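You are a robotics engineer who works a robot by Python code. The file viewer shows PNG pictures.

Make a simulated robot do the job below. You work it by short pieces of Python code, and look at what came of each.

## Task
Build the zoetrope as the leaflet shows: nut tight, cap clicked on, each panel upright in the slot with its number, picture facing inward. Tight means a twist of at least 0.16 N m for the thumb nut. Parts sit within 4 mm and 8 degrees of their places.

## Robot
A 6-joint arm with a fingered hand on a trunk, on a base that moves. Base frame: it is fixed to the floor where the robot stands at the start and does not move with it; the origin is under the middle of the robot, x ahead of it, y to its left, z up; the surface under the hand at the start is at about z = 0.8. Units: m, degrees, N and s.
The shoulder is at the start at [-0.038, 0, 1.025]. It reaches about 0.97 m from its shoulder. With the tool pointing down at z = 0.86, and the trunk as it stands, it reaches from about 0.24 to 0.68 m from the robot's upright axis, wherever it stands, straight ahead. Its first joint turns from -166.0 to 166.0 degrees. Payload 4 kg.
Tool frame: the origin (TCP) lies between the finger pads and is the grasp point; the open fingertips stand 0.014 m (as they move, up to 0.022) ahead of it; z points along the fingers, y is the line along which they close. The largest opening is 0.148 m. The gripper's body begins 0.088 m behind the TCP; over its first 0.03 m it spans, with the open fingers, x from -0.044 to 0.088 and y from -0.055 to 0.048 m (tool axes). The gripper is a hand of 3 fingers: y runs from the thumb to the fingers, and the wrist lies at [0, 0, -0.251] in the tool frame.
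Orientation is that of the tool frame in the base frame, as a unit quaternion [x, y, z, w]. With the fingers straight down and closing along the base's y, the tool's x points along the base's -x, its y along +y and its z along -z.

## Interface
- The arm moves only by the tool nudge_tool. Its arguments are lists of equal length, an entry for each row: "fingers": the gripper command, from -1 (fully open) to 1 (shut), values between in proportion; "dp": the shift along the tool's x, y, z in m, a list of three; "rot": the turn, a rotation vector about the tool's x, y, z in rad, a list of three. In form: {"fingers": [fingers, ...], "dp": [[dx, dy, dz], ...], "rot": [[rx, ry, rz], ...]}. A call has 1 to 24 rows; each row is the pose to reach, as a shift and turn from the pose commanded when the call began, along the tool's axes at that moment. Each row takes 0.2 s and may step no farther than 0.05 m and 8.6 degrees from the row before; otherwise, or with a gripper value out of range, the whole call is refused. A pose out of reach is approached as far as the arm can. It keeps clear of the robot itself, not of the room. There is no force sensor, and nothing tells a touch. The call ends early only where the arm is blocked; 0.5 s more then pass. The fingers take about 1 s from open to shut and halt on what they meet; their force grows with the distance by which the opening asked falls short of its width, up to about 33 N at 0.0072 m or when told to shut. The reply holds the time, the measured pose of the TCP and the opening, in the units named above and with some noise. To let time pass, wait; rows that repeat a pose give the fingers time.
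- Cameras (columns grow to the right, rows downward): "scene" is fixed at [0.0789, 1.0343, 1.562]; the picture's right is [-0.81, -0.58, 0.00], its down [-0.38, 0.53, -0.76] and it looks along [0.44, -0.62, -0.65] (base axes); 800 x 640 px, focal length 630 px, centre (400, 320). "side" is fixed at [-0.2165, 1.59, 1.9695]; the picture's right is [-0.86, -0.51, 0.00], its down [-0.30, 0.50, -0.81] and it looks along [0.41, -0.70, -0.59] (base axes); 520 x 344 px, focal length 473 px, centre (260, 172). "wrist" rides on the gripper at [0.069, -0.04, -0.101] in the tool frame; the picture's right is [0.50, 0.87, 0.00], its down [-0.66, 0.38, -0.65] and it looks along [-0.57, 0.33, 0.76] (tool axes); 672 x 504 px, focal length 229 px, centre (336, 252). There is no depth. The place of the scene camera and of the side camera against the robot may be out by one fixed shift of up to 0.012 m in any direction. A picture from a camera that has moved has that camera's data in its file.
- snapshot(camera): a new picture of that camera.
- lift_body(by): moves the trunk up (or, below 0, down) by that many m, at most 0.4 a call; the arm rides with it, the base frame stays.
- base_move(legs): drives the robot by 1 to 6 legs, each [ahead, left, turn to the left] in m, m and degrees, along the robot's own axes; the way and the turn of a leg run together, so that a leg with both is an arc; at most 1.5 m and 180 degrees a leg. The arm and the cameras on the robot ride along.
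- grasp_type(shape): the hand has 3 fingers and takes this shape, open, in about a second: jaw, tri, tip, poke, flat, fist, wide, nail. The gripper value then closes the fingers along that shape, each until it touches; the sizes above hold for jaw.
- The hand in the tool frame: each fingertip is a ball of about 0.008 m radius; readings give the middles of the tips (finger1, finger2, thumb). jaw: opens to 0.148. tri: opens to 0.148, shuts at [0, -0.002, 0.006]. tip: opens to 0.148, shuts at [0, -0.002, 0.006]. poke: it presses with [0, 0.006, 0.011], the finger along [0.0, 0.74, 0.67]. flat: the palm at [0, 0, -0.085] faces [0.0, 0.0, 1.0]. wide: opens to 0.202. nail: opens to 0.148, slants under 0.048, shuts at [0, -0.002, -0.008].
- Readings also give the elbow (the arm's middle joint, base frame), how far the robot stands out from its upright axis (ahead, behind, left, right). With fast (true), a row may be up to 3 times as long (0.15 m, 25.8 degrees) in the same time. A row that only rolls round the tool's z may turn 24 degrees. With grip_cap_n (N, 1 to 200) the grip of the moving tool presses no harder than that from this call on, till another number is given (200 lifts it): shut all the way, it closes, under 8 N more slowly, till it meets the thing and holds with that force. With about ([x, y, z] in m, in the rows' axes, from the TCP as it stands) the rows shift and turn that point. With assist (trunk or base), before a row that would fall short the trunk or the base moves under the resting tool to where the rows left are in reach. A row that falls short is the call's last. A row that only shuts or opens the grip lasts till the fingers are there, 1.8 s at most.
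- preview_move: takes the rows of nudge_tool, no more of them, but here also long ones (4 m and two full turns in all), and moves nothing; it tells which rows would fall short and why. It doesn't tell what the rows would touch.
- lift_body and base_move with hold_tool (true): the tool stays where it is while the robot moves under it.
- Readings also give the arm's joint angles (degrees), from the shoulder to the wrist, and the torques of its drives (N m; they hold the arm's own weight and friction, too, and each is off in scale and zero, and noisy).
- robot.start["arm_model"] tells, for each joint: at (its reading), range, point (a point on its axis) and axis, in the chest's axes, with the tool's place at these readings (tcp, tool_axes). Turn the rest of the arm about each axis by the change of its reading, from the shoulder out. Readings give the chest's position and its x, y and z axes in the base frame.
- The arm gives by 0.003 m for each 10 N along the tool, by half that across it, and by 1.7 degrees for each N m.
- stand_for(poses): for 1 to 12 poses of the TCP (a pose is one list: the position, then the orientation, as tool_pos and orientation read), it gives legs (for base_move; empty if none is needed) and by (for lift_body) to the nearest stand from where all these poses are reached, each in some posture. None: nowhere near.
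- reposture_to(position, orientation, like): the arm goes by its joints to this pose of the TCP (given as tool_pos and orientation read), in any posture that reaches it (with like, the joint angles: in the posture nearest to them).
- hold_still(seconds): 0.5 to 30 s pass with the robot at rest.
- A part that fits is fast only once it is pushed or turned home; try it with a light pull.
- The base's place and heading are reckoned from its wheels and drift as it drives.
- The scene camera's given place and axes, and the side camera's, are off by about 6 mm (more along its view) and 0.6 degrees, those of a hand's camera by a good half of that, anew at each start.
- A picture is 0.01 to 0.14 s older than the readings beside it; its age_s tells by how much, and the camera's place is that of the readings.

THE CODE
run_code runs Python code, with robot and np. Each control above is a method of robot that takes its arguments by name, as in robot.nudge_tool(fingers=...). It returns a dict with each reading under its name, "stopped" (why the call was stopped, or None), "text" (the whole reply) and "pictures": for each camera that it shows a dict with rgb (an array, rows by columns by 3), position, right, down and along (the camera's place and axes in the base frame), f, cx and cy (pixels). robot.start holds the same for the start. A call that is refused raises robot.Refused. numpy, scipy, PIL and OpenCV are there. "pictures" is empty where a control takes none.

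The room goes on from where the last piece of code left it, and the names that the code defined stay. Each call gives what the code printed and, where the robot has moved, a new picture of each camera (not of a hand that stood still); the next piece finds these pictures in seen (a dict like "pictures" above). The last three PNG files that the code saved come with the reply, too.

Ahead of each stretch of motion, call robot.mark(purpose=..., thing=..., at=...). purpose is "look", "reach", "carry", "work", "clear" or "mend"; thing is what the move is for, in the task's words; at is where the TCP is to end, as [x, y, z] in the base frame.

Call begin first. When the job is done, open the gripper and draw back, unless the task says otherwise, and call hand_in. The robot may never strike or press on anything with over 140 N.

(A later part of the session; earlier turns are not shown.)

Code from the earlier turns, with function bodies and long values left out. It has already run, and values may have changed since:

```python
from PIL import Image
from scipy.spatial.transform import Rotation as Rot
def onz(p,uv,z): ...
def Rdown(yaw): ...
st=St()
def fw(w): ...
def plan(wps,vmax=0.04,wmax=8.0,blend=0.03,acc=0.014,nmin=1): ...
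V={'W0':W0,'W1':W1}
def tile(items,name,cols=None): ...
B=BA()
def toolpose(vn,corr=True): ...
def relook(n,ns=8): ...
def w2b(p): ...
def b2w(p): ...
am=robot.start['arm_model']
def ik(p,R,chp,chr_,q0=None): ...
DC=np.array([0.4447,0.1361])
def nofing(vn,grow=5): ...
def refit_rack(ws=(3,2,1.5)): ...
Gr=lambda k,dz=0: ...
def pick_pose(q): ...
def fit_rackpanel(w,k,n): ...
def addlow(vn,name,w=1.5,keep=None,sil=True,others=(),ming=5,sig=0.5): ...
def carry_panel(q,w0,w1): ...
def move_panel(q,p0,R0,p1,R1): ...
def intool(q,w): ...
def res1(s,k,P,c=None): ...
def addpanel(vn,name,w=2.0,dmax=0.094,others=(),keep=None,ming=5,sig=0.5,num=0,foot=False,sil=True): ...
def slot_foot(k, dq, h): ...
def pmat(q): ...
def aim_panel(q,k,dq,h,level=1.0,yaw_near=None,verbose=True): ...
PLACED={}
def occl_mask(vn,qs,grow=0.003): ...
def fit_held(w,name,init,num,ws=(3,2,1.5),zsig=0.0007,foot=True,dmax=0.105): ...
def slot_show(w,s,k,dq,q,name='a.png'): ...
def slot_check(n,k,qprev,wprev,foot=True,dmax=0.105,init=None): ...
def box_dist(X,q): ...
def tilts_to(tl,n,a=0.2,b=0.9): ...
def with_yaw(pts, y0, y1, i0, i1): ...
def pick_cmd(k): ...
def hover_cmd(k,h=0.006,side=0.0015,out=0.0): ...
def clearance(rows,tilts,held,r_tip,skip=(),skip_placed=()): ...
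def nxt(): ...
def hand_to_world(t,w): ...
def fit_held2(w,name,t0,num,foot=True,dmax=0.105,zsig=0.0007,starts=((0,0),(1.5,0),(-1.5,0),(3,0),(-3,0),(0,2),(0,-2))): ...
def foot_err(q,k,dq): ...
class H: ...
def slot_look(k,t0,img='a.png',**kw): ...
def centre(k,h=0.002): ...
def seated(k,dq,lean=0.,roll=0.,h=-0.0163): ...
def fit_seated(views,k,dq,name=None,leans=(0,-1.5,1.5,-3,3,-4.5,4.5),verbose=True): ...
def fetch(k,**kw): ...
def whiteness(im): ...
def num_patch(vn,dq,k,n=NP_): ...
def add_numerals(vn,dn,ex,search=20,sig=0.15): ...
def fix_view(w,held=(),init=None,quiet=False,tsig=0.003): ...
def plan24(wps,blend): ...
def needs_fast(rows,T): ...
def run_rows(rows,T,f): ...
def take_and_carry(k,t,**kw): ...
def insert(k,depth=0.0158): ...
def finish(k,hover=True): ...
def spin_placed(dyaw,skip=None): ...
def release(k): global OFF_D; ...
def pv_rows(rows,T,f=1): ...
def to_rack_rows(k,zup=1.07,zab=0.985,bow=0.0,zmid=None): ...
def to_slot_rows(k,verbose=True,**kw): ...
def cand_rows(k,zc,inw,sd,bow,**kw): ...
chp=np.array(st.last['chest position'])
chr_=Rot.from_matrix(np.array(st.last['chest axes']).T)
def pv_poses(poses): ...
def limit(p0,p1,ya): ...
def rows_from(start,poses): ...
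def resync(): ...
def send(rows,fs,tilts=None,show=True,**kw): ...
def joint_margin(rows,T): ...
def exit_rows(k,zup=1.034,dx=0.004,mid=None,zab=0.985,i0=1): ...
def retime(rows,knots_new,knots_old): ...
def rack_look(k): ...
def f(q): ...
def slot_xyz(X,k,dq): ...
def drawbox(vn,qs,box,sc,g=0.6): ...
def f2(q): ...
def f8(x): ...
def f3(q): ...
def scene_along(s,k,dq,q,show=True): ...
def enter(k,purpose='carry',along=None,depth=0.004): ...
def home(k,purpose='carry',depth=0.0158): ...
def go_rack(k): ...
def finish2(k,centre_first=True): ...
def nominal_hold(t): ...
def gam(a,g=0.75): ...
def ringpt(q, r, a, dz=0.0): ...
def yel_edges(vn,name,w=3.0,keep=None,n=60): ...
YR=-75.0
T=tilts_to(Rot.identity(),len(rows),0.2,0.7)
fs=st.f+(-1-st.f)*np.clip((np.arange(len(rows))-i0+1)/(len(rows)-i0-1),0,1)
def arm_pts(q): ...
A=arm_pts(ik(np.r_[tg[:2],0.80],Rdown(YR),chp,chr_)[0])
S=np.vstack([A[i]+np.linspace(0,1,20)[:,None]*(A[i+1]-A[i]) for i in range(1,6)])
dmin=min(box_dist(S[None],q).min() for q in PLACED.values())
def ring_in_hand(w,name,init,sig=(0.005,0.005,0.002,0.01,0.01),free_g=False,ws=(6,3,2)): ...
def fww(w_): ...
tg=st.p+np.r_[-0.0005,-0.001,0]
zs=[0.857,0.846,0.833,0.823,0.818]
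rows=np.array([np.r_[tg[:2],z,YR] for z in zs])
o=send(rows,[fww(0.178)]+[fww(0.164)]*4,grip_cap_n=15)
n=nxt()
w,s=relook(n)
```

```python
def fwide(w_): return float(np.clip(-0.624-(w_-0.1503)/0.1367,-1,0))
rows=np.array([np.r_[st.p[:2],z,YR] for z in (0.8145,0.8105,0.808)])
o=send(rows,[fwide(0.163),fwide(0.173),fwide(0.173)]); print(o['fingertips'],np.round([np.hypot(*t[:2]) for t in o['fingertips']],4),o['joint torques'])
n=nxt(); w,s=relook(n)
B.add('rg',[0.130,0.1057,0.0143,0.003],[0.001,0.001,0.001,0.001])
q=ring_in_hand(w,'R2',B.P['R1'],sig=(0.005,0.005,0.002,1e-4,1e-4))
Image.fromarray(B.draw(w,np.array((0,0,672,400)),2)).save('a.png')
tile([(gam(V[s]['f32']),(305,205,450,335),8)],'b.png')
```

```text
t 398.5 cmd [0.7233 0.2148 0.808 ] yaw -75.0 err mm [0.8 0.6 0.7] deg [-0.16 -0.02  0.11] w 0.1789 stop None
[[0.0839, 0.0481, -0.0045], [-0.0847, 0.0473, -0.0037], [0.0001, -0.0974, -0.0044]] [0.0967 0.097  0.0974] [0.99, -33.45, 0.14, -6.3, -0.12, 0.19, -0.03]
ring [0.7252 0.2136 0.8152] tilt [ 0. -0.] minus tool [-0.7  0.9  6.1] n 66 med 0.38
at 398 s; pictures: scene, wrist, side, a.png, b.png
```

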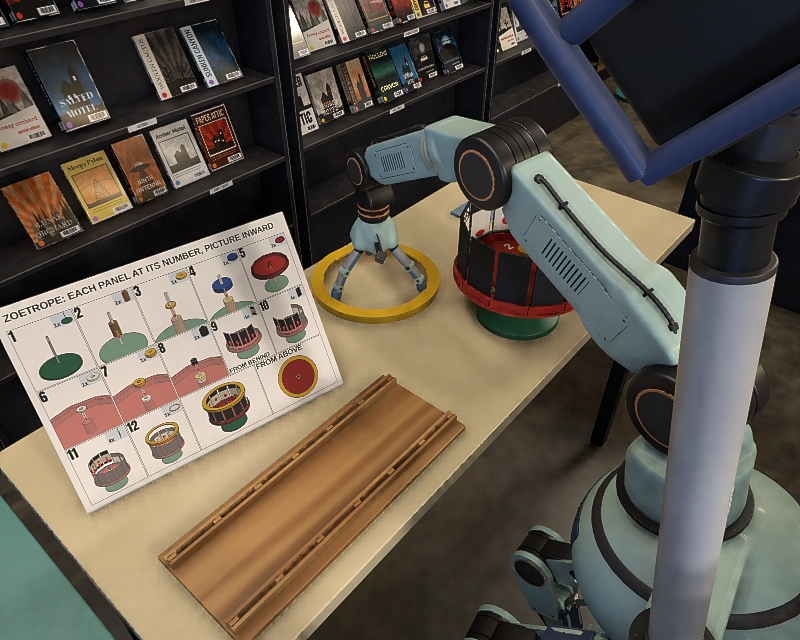

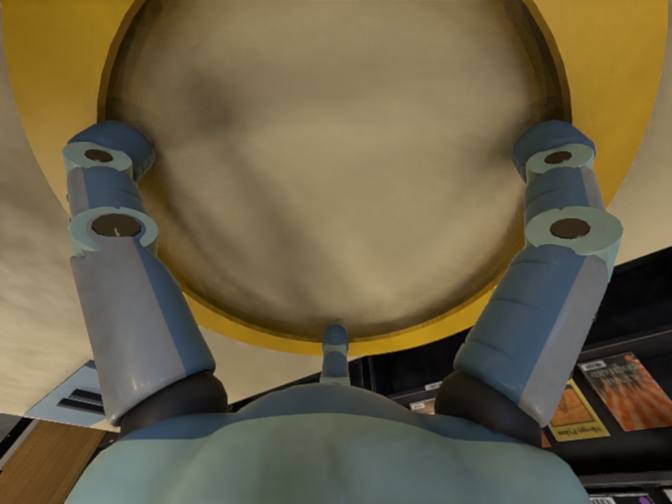

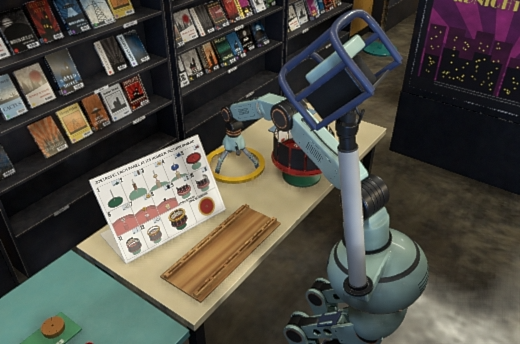

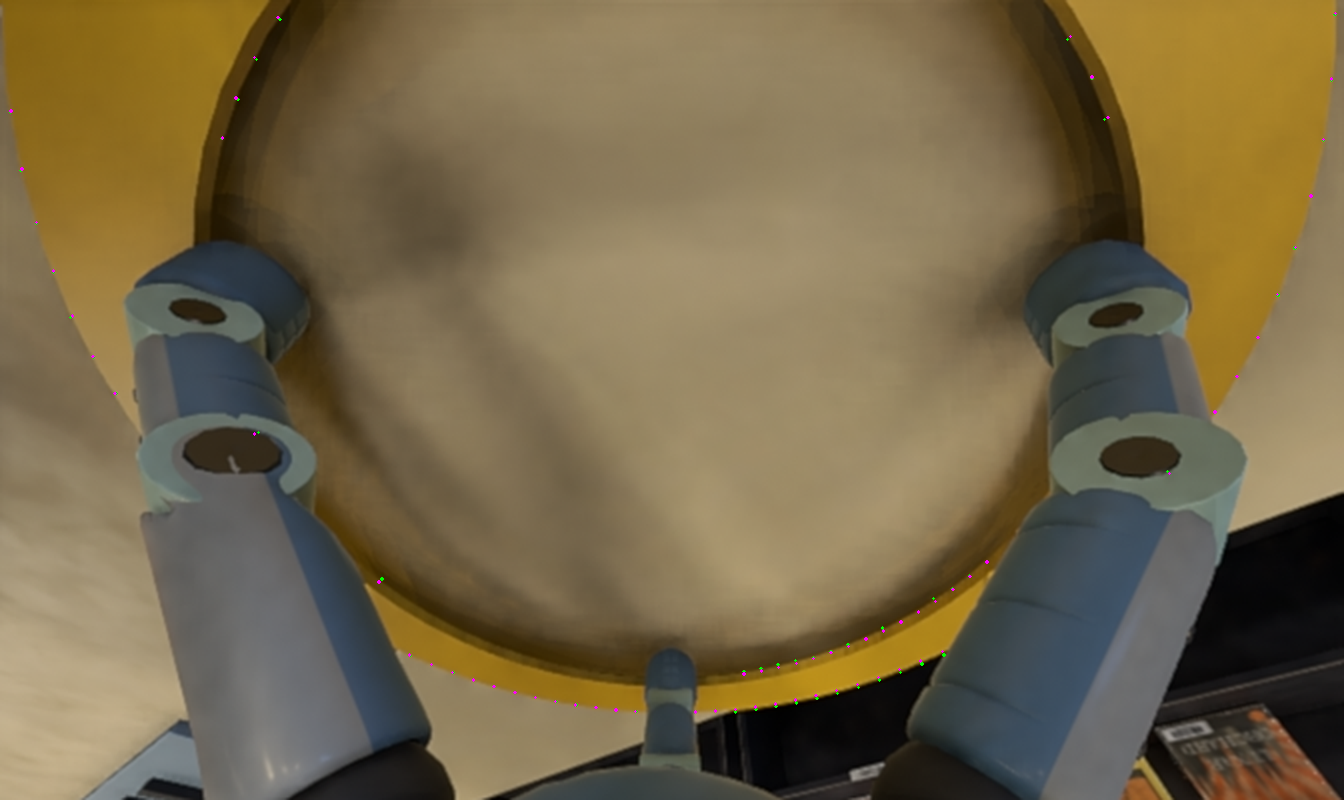

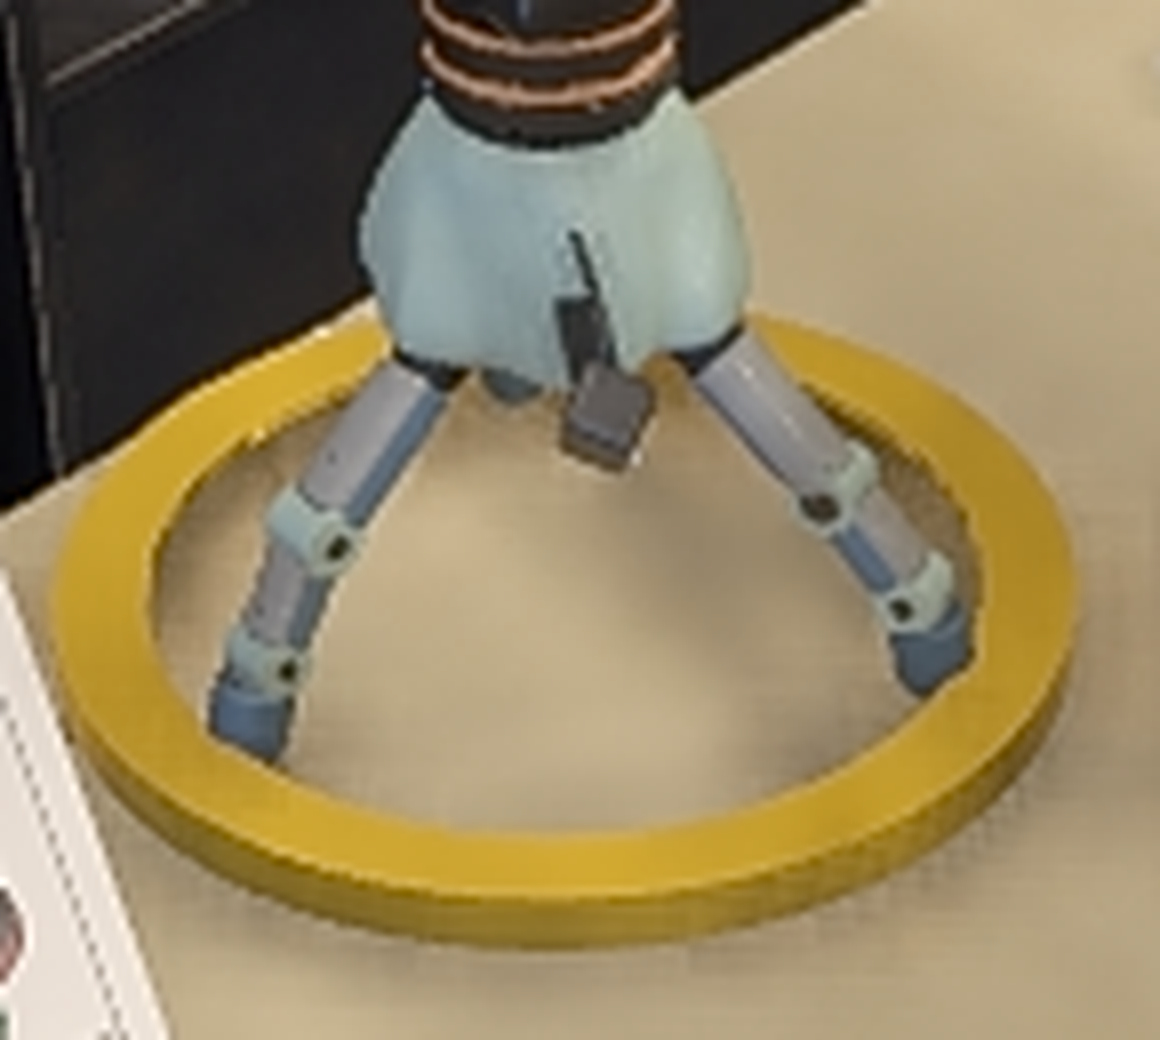

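```python
robot.mark(purpose='reach',thing='yellow ring',at=[float(st.p[0]),float(st.p[1]),0.806])
p0=st.p.copy(); FG=-0.855
o=send(np.array([np.r_[p0[:2],0.8058,YR]]*2),[st.f,FG]); print(o['fingertips'],np.round([np.hypot(*t[:2]) for t in o['fingertips']],4),o['joint torques'])
n=nxt(); w,s=relook(n); q=ring_in_hand(w,'R3',B.P['R2'],sig=(0.005,0.005,0.003,0.01,0.01))
tile([(gam(V[s]['f32']),(305,205,450,335),8)],'a.png')
robot.mark(purpose='carry',thing='yellow ring',at=[0.4421,0.1375,1.006])
o=send(np.array([np.r_[p0[:2],z,YR] for z in (0.809,0.815,0.821)]),[FG]*3); print(o['fingertips'],np.round([np.hypot(*t[:2]) for t in o['fingertips']],4),o['joint torques'])
n=nxt(); w,s=relook(n); q=ring_in_hand(w,'R4',B.P['R3']+[0,0,0.015,0,0],sig=(0.005,0.005,0.004,0.02,0.02))
tile([(gam(V[s]['f32']),(305,205,450,335),8)],'b.png')
```

```text
t 403.4 cmd [0.7233 0.2148 0.8058] yaw -75.0 err mm [ 0.5 -0.2 -0.1] deg [-0.05 -0.25  0.11] w 0.1813 stop None
[[0.085, 0.0491, -0.0043], [-0.0847, 0.0473, -0.0037], [0.0002, -0.0968, -0.0053]] [0.0982 0.097  0.0968] [1.28, -35.78, 0.32, -6.99, -0.08, 0.18, 0.04]
ring [0.7228 0.2127 0.8145] tilt [ 0.33 -0.77] minus tool [-3.9  0.3  9.4] n 51 med 0.32
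t 404.6 cmd [0.7233 0.2148 0.821 ] yaw -75.0 err mm [0.7 1.1 1.3] deg [0.   0.   0.11] w 0.1904 stop None
[[0.0869, 0.0509, -0.0072], [-0.0926, 0.0543, -0.0094], [0.0007, -0.1023, -0.0084]] [0.1007 0.1073 0.1023] [1.34, -36.8, 0.38, -7.31, -0.05, 0.05, 0.04]
ring [0.7239 0.2132 0.8317] tilt [ 0.19 -1.2 ] minus tool [-3.2 -1.  10.3] n 10 med 0.3
at 405 s; pictures: scene, wrist, side, a.png, b.png
```

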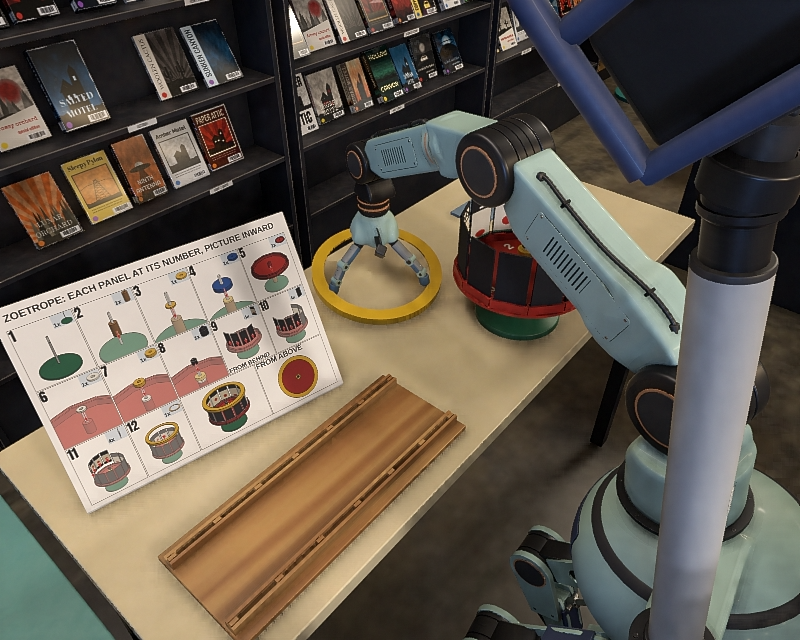

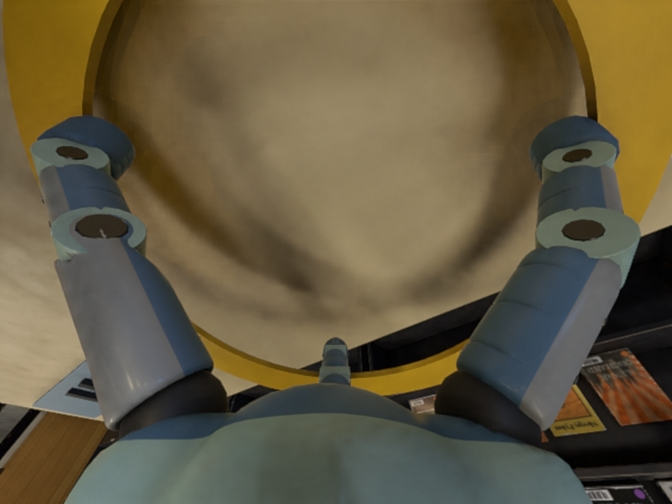

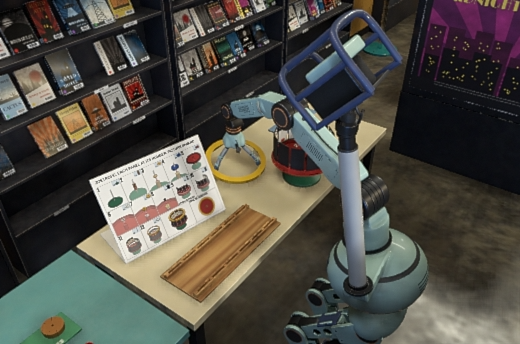

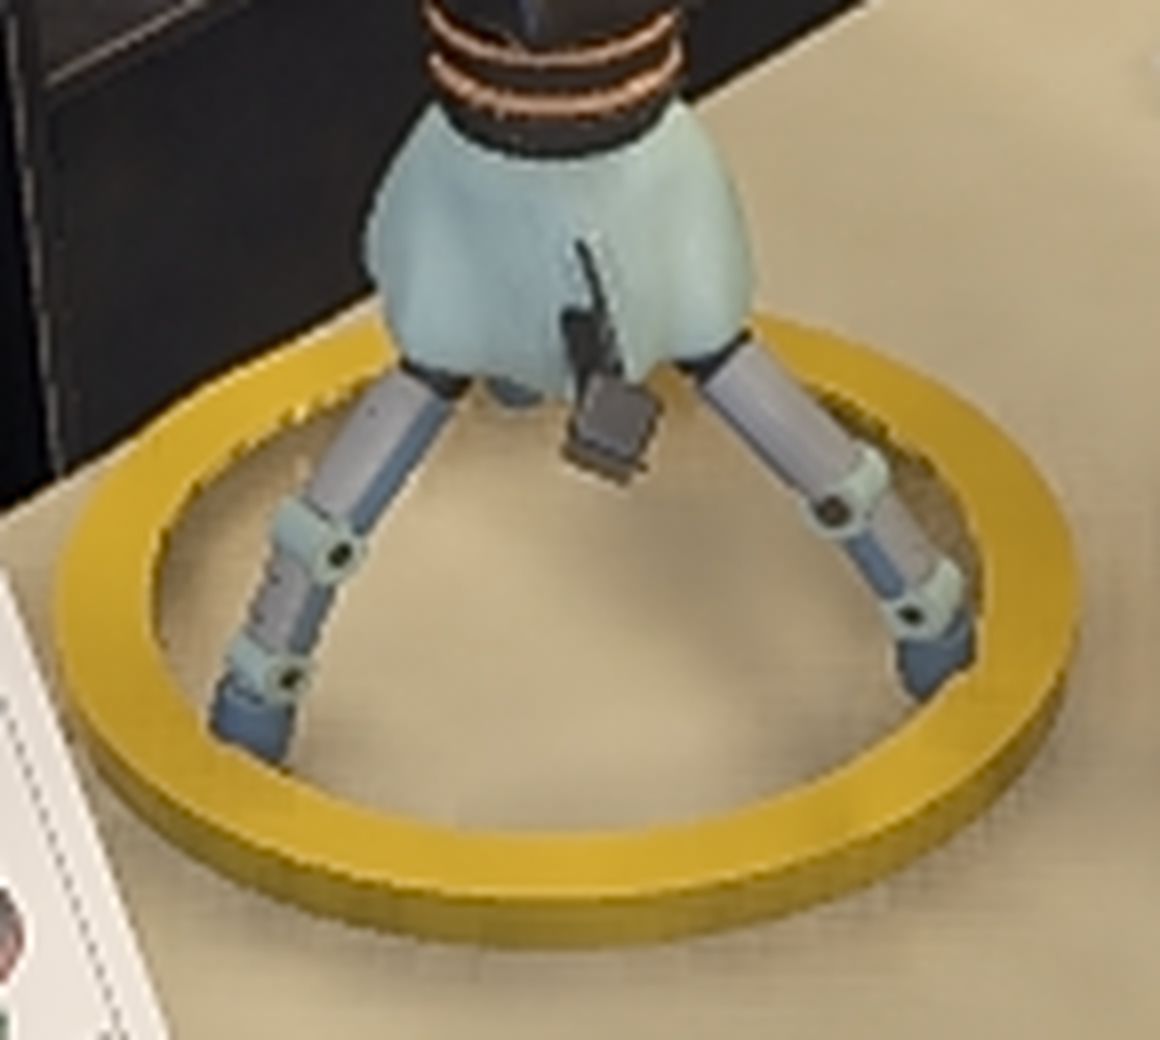

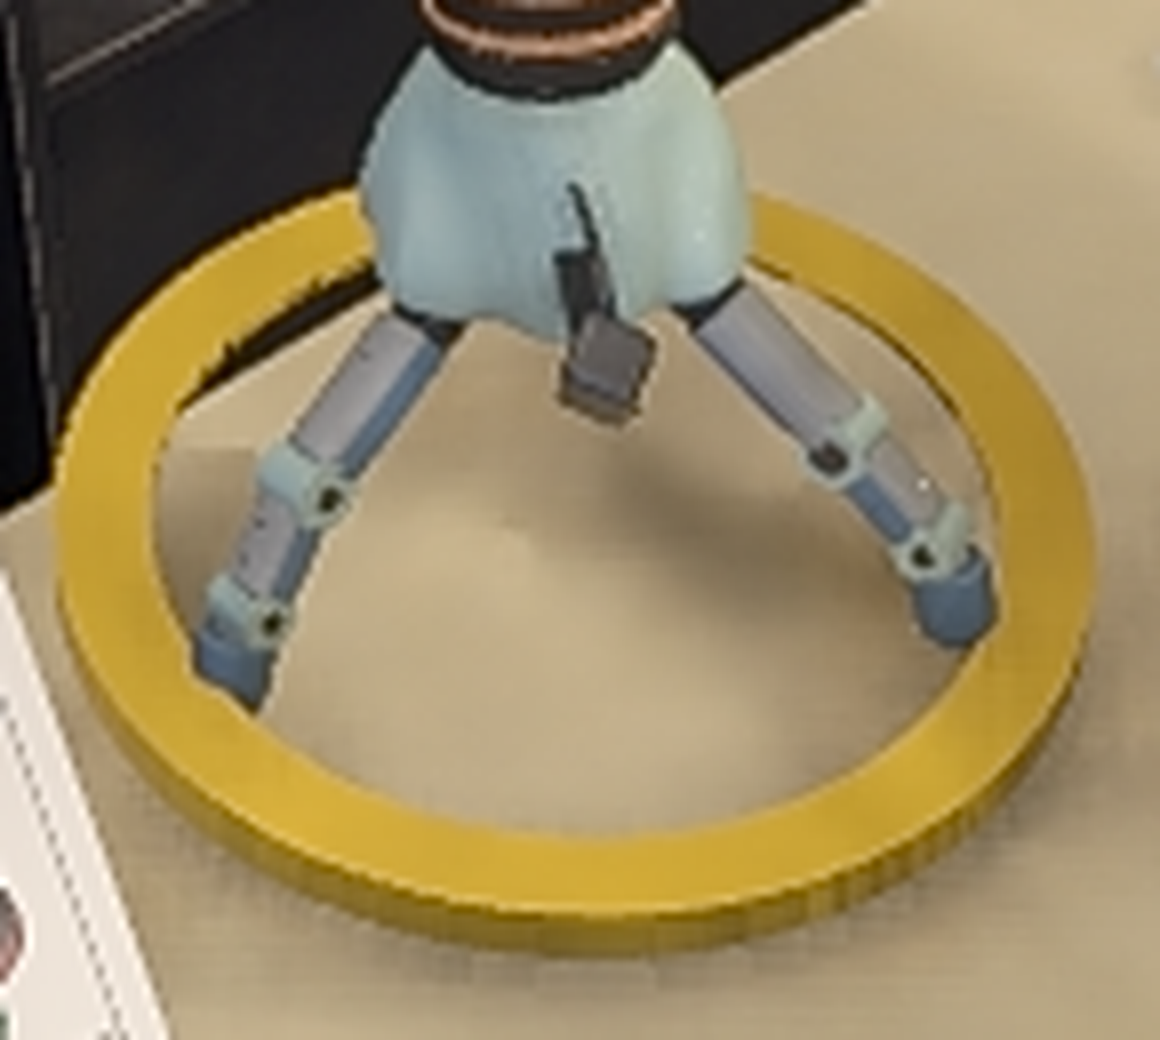

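```python
def fit_ring(views,name,init,sig=(0.01,0.01,0.01,0.1,0.1),ws=(8,4,2.5,1.5),keeps=None,verbose=True):
    B.add(name,init,list(sig))
    for ww in ws:
        kk=[]
        for vn in views:
            k1=nofing(vn,7 if vn[0]=='W' else 3); k2=(keeps or {}).get(vn); kp=k1 if k2 is None else (lambda u,k1=k1,k2=k2:k1(u)&k2(u))
            kk+=yel_edges(vn,name,ww if vn[0]=='W' else max(ww/2,1.3),keep=kp,n=90)
        B.solve([name],kk,it=4)
    q=B.P[name]
    if verbose: print('ring',np.round(q[:3],4),'tilt',np.round(np.degrees(q[3:]),2),[(vn,len(r),round(float(np.median(abs(r))),2)) for vn in views for r in [np.concatenate([B.res1(k,B.P) for k in kk if k[0]==vn])] if len(r)])
    return q.copy()
a0=np.radians(-45); ini=np.r_[0.722,0.218,0.829,np.radians(7)*np.sin(a0),-np.radians(7)*np.cos(a0)]
q=fit_ring([s],'R4',ini); q=fit_ring([s,w],'R4',q)
a=np.linspace(0,2*np.pi,72); Z=ringpt(q,0.13,a,0.0143); print('skirt low/high',Z[:,2].min(),Z[:,2].max(),np.degrees(a[Z[:,2].argmax()]))
p,R=toolpose(w); Rr=Rot.from_rotvec([q[3],q[4],0])
for t in st.last['fingertips']:
    X=Rr.inv().apply(p+R.apply(t)-q[:3]); print('tip in ring frame r %.4f z %.4f az %.0f'%(np.hypot(*X[:2]),X[2],np.degrees(np.arctan2(X[1],X[0]))))
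Image.fromarray(B.draw(s,np.array((305,205,450,335)),8)).save('b.png'); Image.fromarray(B.draw(w,np.array((0,0,672,420)),2)).save('a.png')
```

```text
ring [0.7145 0.2221 0.8416] tilt [-5.95 -9.91] [('S154', 137, 0.12)]
ring [0.7151 0.2216 0.8403] tilt [-5.42 -9.8 ] [('S154', 136, 0.34), ('W154', 36, 0.27)]
skirt low/high 0.8009869658350122 0.8514536227306193 329.57746478873236
tip in ring frame r 0.0978 z -0.0097 az 68
tip in ring frame r 0.1172 z -0.0321 az -43
tip in ring frame r 0.0937 z 0.0015 az -159
at 405 s; pictures: b.png, a.png
```

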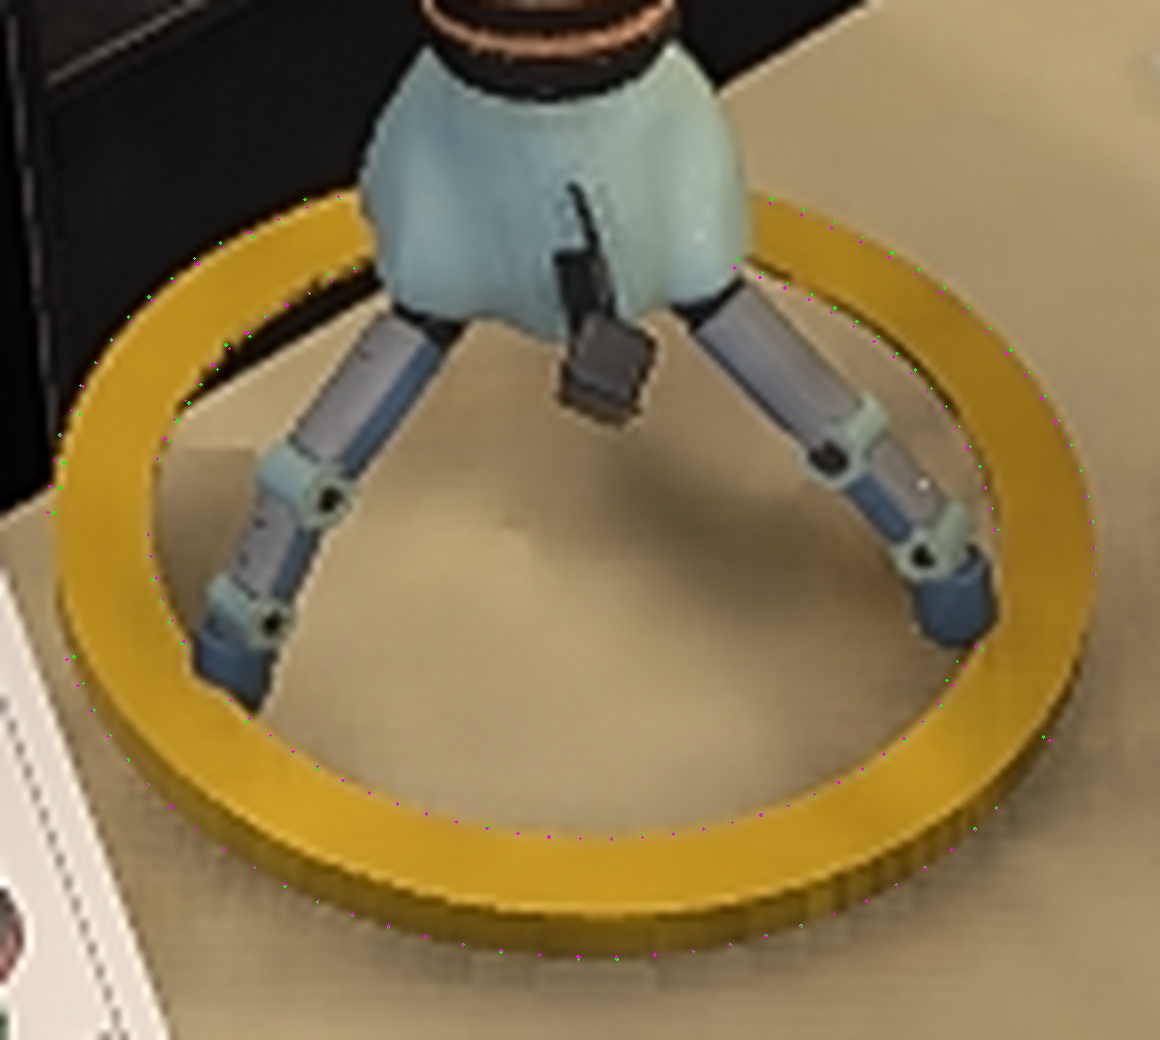

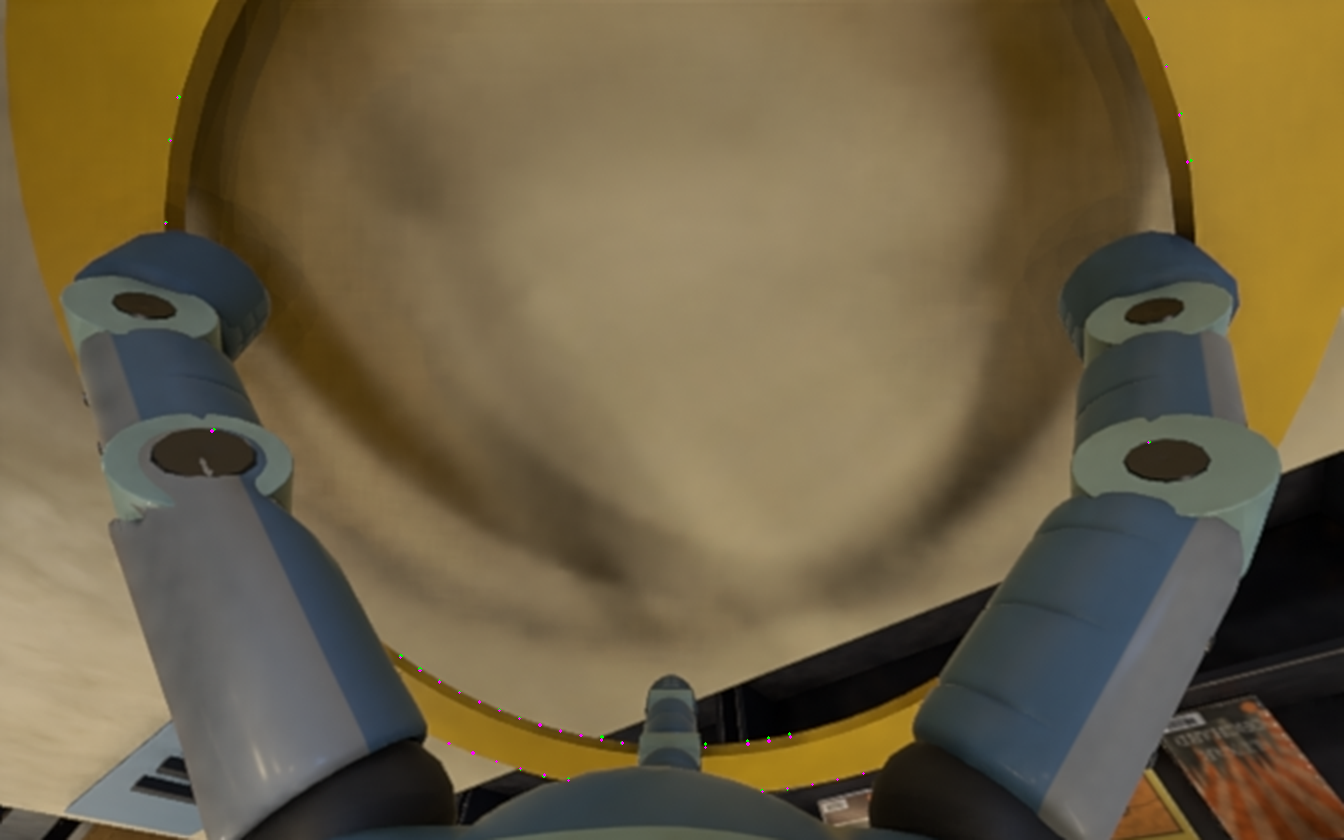

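```python
p0=st.p.copy(); sh=np.array([-0.006,0.004])
robot.mark(purpose='mend',thing='yellow ring',at=[float(p0[0]+sh[0]),float(p0[1]+sh[1]),0.819])
fs=[-0.818,-0.782,-0.746,-0.710,-0.674,-0.638]; zs=[0.815,0.8115,0.8115,0.8135,0.816,0.819]
rows=np.array([np.r_[p0[:2]+sh*(i+1)/6,z,YR] for i,z in enumerate(zs)])
o=send(rows,fs); print(o['fingertips'])
o=robot.grasp_type(shape='jaw'); st.f=-1; st.last=o; print(o['fingertips'],o['tool_pos'])
n=nxt(); w,s=relook(n)
q=fit_ring([s],'R5',[0.717,0.221,0.8141,0,0],sig=(0.01,0.01,0.003,0.02,0.02),ws=(12,8,4,2.5))
Image.fromarray(B.draw(s,np.array((305,205,450,335)),8)).save('b.png')
```

```text
t 406.3 cmd [0.7173 0.2188 0.819 ] yaw -75.0 err mm [ 1.   0.7 -1.6] deg [-0.09  0.07  0.11] w 0.1905 stop None
[[0.0882, 0.0497, -0.0072], [-0.0987, 0.0568, -0.0145], [0.0, -0.1025, -0.0064]]
[[0.0716, 0.0412, 0.0052], [-0.0702, 0.0407, 0.0047], [-0.0001, -0.0821, 0.0067]] [0.7187, 0.2201, 0.8194]
ring [0.7182 0.2161 0.8132] tilt [-0.23 -0.28] [('S155', 142, 0.17)]
at 407 s; pictures: scene, wrist, side, b.png
```

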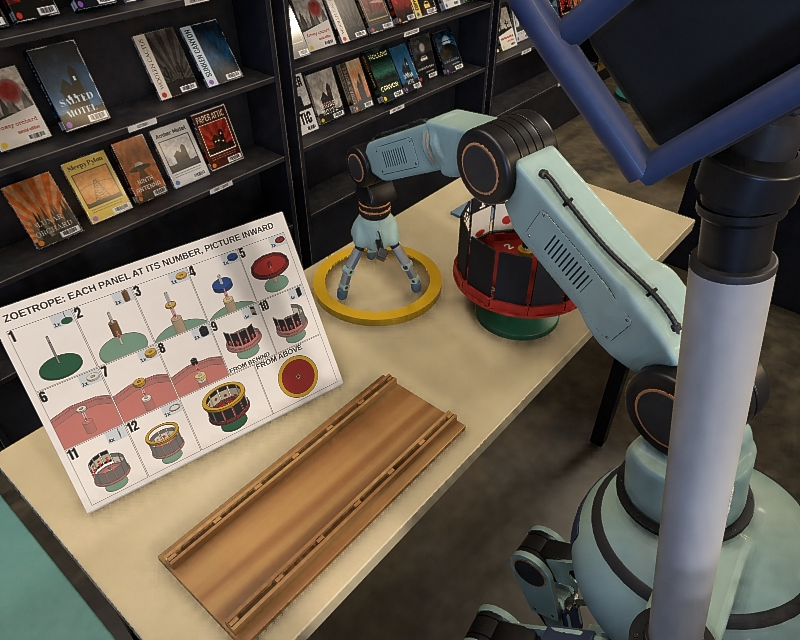

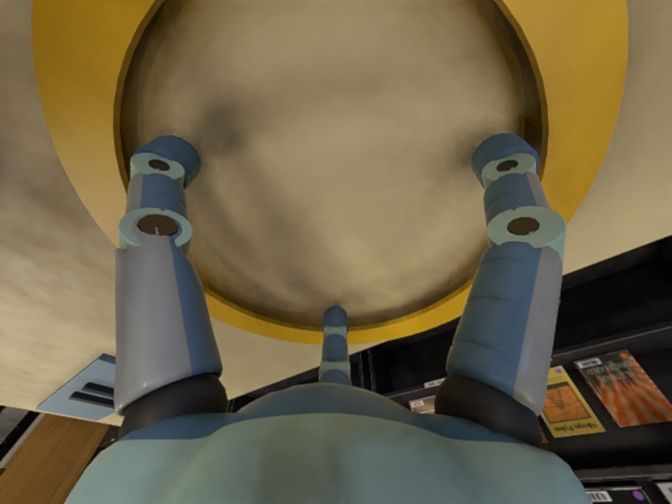

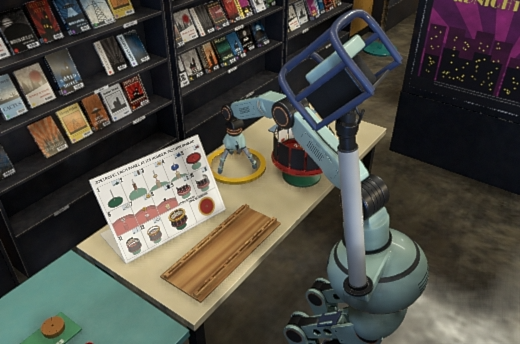

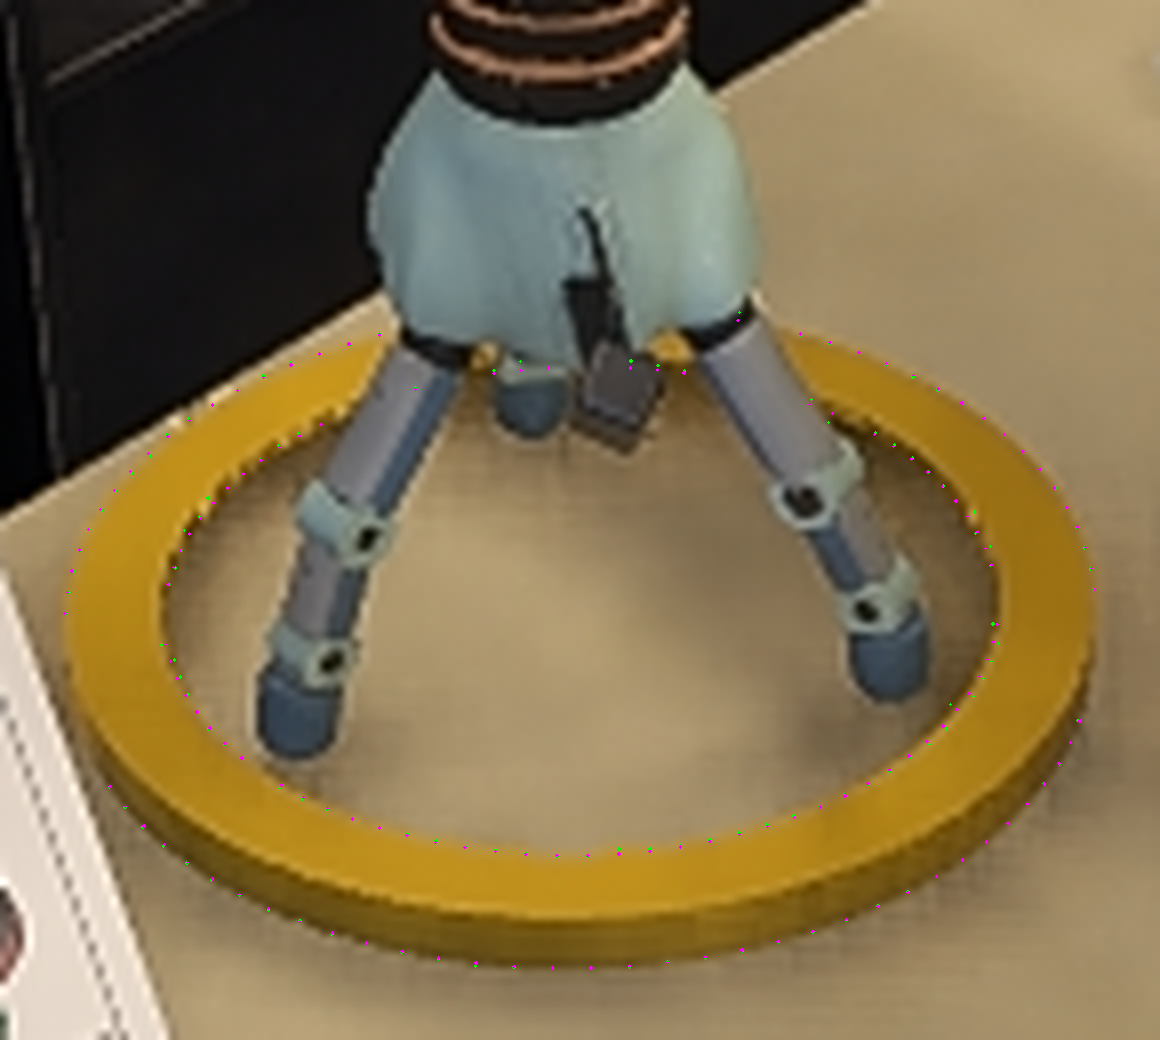

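```python
B.add('rg',[0.130,0.1057,0.0143,0.003],[0.001,0.001,0.001,0.001])
q=fit_ring([s,w],'R5',[0.7182,0.2161,0.8141,0,0],sig=(0.01,0.01,0.0005,1e-4,1e-4),ws=(8,4,2.5,2))
q=fit_ring([w],'R5w',q,sig=(0.01,0.01,0.003,1e-4,1e-4),ws=(4,2.5,2)); print(toolpose(w)[0],b2w(st.p))
cs=B.cam(s); sd=robot.snapshot(camera='side')['pictures']['side']
def ray(c,u): d=np.array(c['along'])+np.array(c['right'])*(u[0]-c['cx'])/c['f']+np.array(c['down'])*(u[1]-c['cy'])/c['f']; return np.array(c['position']),d/np.linalg.norm(d)
def tri(rs):
    A=sum(np.eye(3)-np.outer(d,d) for p,d in rs); b=sum((np.eye(3)-np.outer(d,d))@p for p,d in rs); return np.linalg.solve(A,b)
print('leaflet low corner',onz(cs,np.array([341.5,385.]),0.802))
print('leaflet top corner',tri([ray(cs,(281.5,211.5)),ray(B.cam('W141'),(566,135))]), 'low', tri([ray(cs,(341.5,385)),ray(B.cam('W141'),(566,135))]))
tile([(gam(V['W141']['f32']),(440,100,672,460),3),(gam(V[s]['f32']),(230,190,380,410),4.5)],'a.png')
```

```text
ring [0.7178 0.2176 0.8144] tilt [ 0. -0.] [('S155', 144, 0.25), ('W155', 58, 0.71)]
ring [0.719  0.2177 0.8141] tilt [ 0. -0.] [('W155', 61, 0.47)]
[0.7221 0.2179 0.8181] [0.7199 0.2174 0.819 ]
Traceback (most recent call last):
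  File "code205", line 8, in <module>
    print('leaflet low corner',onz(cs,np.array([341.5,385.]),0.802))
                               ~~~^^^^^^^^^^^^^^^^^^^^^^^^^^^^^^^^^
  File "code3", line 8, in onz
    d=ray(p,uv); return p['position']+d*(z-p['position'][2])/d[2]
                                      ~^^~~~~~~~~~~~~~~~~~~~
TypeError: can't multiply sequence by non-int of type 'numpy.float64'
at 407 s; pictures: none, as the robot has not moved
```

```python
import linecache
L=linecache.getlines('code3'); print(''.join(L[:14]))
def ray(p,uv):
    d=np.array(p['along'])+np.array(p['right'])*(uv[0]-p['cx'])/p['f']+np.array(p['down'])*(uv[1]-p['cy'])/p['f']; return d/np.linalg.norm(d)
def tri2(obs):
    rs=[(np.array(c['position']),ray(c,u)) for c,u in obs]
    A=sum(np.eye(3)-np.outer(d,d) for p,d in rs); b=sum((np.eye(3)-np.outer(d,d))@p for p,d in rs); return np.linalg.solve(A,b)
print('leaflet low corner',onz(cs,np.array([341.5,385.]),0.802), onz(B.cam('W141'),np.array([566,135.]),0.802))
print('top corner',tri2([(cs,(281.5,211.5)),(sd,(197.5,134))]), 'edge',[np.round(tri2([(cs,(281.5,211.5)),(B.cam('W141'),u)]),3) for u in ((652,380),(665,420))])
tile([(gam(V['W141']['f32']),(440,100,672,460),3),(gam(V[s]['f32']),(230,190,380,410),4.5)],'a.png')
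```

```text
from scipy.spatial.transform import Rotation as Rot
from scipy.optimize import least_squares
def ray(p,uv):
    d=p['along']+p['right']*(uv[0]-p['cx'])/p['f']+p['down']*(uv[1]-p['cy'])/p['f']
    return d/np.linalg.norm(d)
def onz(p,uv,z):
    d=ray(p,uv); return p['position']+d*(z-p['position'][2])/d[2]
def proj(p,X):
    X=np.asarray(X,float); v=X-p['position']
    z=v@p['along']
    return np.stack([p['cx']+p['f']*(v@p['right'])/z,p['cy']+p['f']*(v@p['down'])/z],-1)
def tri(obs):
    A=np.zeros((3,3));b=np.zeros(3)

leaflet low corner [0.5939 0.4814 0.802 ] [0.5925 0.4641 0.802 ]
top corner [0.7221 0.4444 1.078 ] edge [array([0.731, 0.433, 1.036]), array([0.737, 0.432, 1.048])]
at 407 s; pictures: a.png
```

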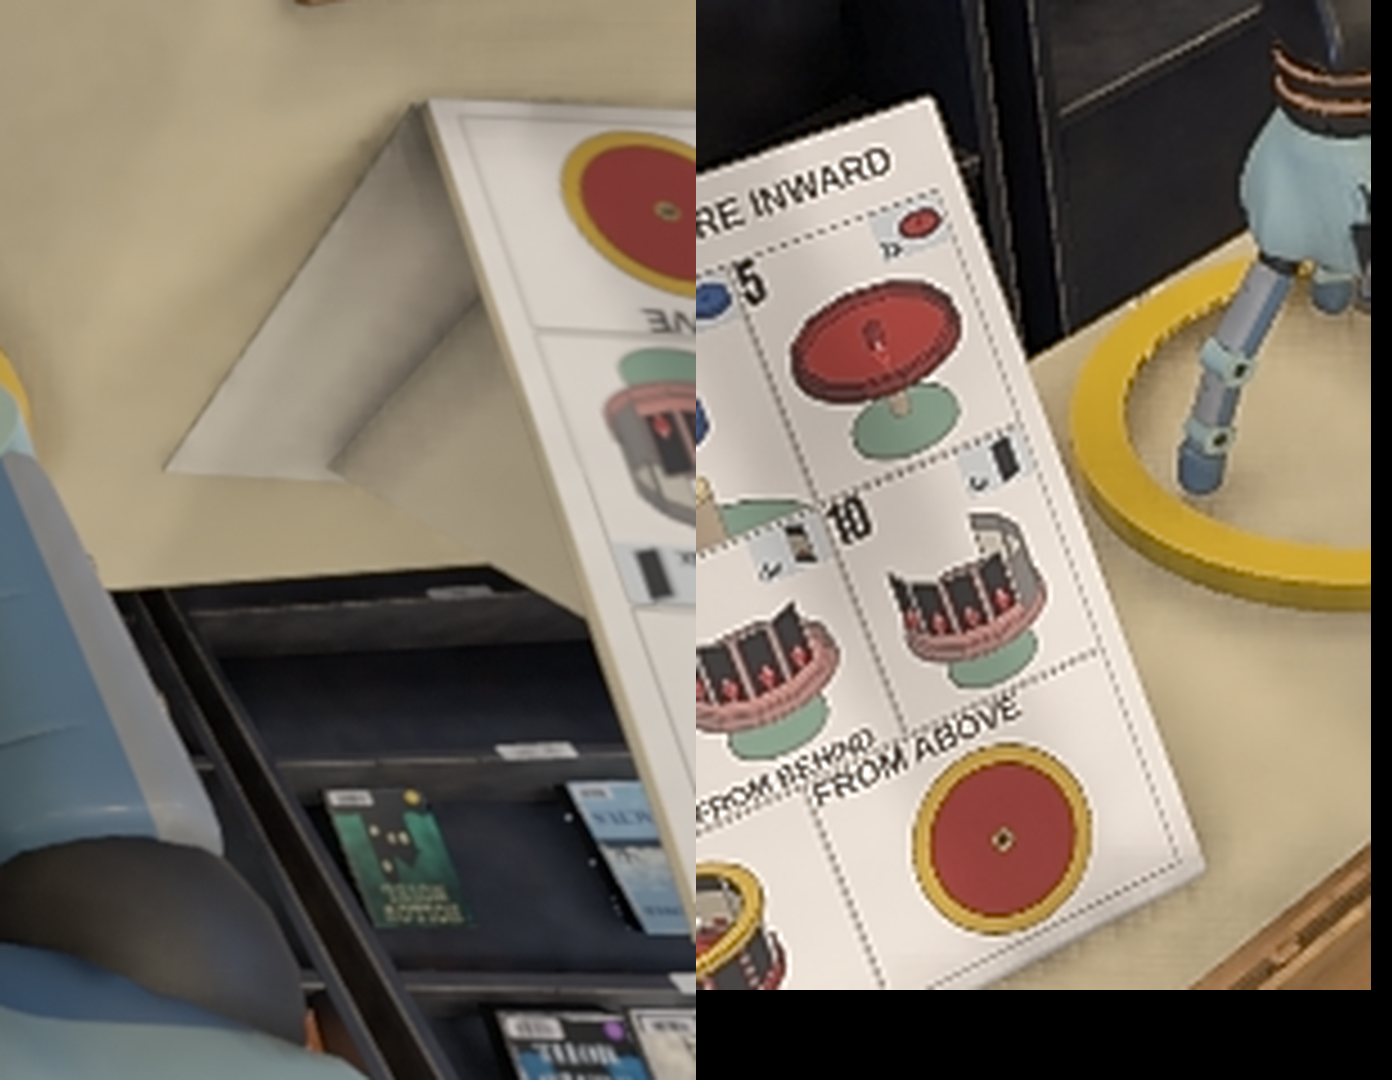

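```python
src3=''.join(L); i=src3.index('def tri(obs):'); j=src3.index('\ndef ',i+5) if '\ndef ' in src3[i+5:] else None
blk=src3[i:j].split('\n'); keep=[blk[0]]
for l in blk[1:]:
    if l.startswith(' '): keep.append(l)
    else: break
exec('\n'.join(keep))
RC=np.array([0.7184,0.2176]); PHI=128.0; er=np.array([np.cos(np.radians(PHI)),np.sin(np.radians(PHI)),0]); et=np.array([-er[1],er[0],0])
TL=Rot.from_rotvec(et*np.radians(3.0)); print('tool z',(TL*Rdown(PHI-90)).apply([0,0,1]),'thumb dir',(TL*Rdown(PHI-90)).apply([0,-1,0]))
tg=w2b(np.r_[RC,0.8172]+0.1237*er-[0.0006,0.0005,0]); YG=PHI-90
p0=st.p.copy(); wps=with_yaw([p0+[0,0,0.012],np.r_[p0[:2]+0.3*(tg[:2]-p0[:2]),0.85],np.r_[tg[:2],0.853],tg],st.yaw,YG,0,2)
rows=plan(wps,0.03,12.0,[0.005,0.02,0.012],0.010); T=tilts_to(TL,len(rows),0.2,0.7); fs=-1+(fw(0.058)+1)*np.clip((np.arange(len(rows))+1)/5,0,1)
print(np.round(np.c_[rows,fs],3),needs_fast(rows,T),joint_margin(rows,T))
cams=np.array([b2w(r[:3])+(t*Rdown(r[3])).apply([0.069,-0.04,-0.101]) for r,t in zip(rows,T)]); print('camera to drum axis',np.linalg.norm(cams[:,:2]-DC,axis=1).min())
A=arm_pts(ik(tg,TL*Rdown(YG),chp,chr_)[0]); S=np.vstack([A[i]+np.linspace(0,1,20)[:,None]*(A[i+1]-A[i]) for i in range(1,6)])
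print('arm to panels',min(box_dist(S[None],q_).min() for q_ in PLACED.values()),'to leaflet corner',np.linalg.norm(S-[0.722,0.44,1.07],axis=1).min())
txt=pv_rows(rows,T); print(txt); assert txt.startswith('every')
```

```text
tool z [ 0.0322 -0.0412 -0.9986] thumb dir [ 0.6148 -0.7869  0.0523]
[[  0.717   0.219   0.828 -74.766  -0.757]
 [  0.713   0.225   0.835 -67.557  -0.514]
 [  0.706   0.234   0.841 -56.554  -0.27 ]
 [  0.698   0.242   0.846 -45.551  -0.027]
 [  0.691   0.252   0.849 -34.548   0.216]
 [  0.683   0.261   0.851 -23.545   0.216]
 [  0.675   0.271   0.851 -12.542   0.216]
 [  0.668   0.281   0.851  -1.539   0.216]
 [  0.66    0.291   0.852   9.464   0.216]
 [  0.652   0.301   0.852  20.467   0.216]
 [  0.644   0.31    0.852  31.47    0.216]
 [  0.639   0.316   0.839  38.      0.216]
 [  0.639   0.316   0.825  38.      0.216]
 [  0.639   0.316   0.817  38.      0.216]] True (np.float64(63.9), np.float64(34.9))
camera to drum axis 0.18613698195287848
arm to panels 0.15001645598648428 to leaflet corner 0.14543304739469354
every row is in reach
fingertips at the last pose, as now bent (base frame): [[0.557, 0.305, 0.81], [0.67, 0.392, 0.81], [0.69, 0.252, 0.815]]
at 407 s; pictures: scene, wrist, side
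```

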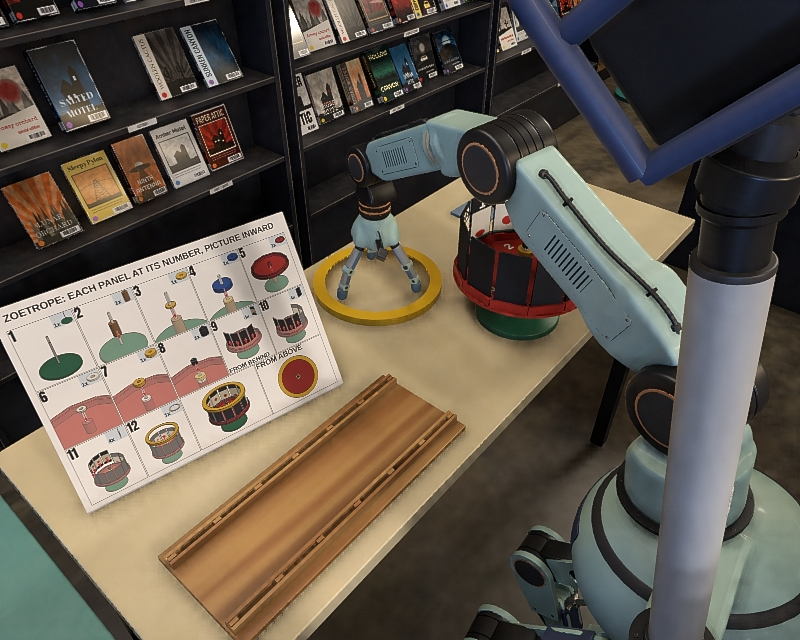

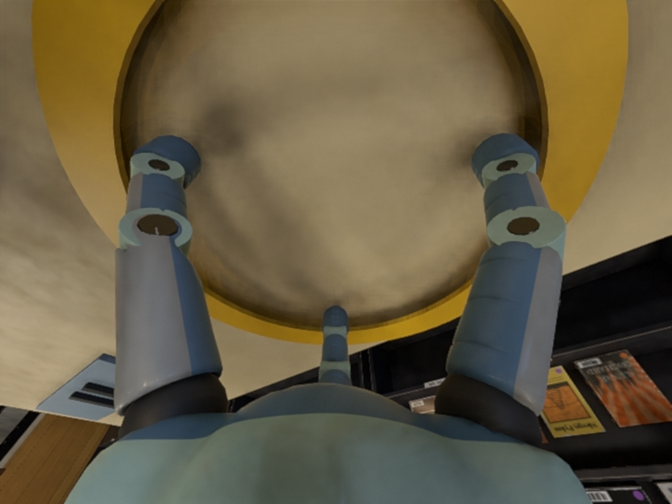

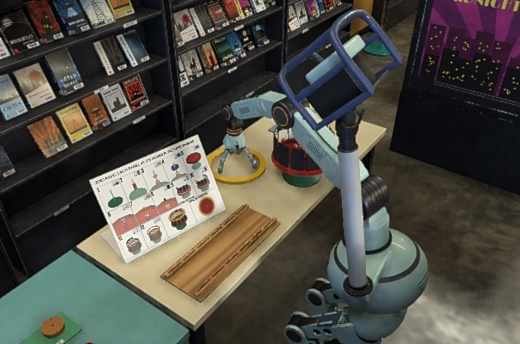

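```python
robot.mark(purpose='reach',thing='yellow ring',at=[float(v) for v in tg])
o=send(rows,fs,tilts=T,fast=True); assert not o['stopped']; print(o['fingertips'],o['joint angles'])
n=nxt(); w,s=relook(n)
def tips_in_ring(q,w):
    p,R=toolpose(w); Rr=Rot.from_rotvec([q[3],q[4],0])
    for nm,t in zip(('f1','f2','thumb'),V[w]['rd']['fingertips']):
        X=Rr.inv().apply(p+R.apply(t)-q[:3]); print(nm,'r %.4f z %.4f az %.0f'%(np.hypot(*X[:2]),X[2],np.degrees(np.arctan2(X[1],X[0]))),end=' | ')
    print()
q=fit_ring([w],'R6',B.P['R5w'],sig=(0.005,0.005,0.003,0.003,0.003),ws=(8,4,2.5,2)); tips_in_ring(q,w); print(toolpose(w)[0],b2w(st.p))
fit_ring([s],'R6s',B.P['R5w'],sig=(0.005,0.005,0.0003,1e-4,1e-4),ws=(4,2.5,2))
Image.fromarray(B.draw(w,np.array((0,0,672,420)),2)).save('a.png'); tile([(gam(V[s]['f32']),(305,205,450,345),7)],'b.png')
```

```text
t 410.3 cmd [0.6393 0.3162 0.8172] yaw 38.0 err mm [-0.3  1.8 -1.2] deg [-0.31  0.08  0.21] w 0.0582 stop None
[[0.0316, 0.0189, 0.0062], [-0.0318, 0.0186, 0.0057], [-0.0003, -0.0375, 0.0061]] [9.5, 29.8, 0.0, 94.5, -0.7, 42.9, -136.8]
ring [0.7188 0.2166 0.8135] tilt [ 0.03 -0.23] [('W156', 61, 0.34)]
f1 r 0.1477 z -0.0028 az 141 | f2 r 0.1475 z -0.0029 az 116 | thumb r 0.0880 z -0.0001 az 128 | 
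[0.6409 0.3153 0.8173] [0.6416 0.3146 0.8172]
ring [0.7174 0.2172 0.8141] tilt [ 0. -0.] [('S156', 135, 0.16)]
at 410 s; pictures: scene, wrist, side, a.png, b.png
```

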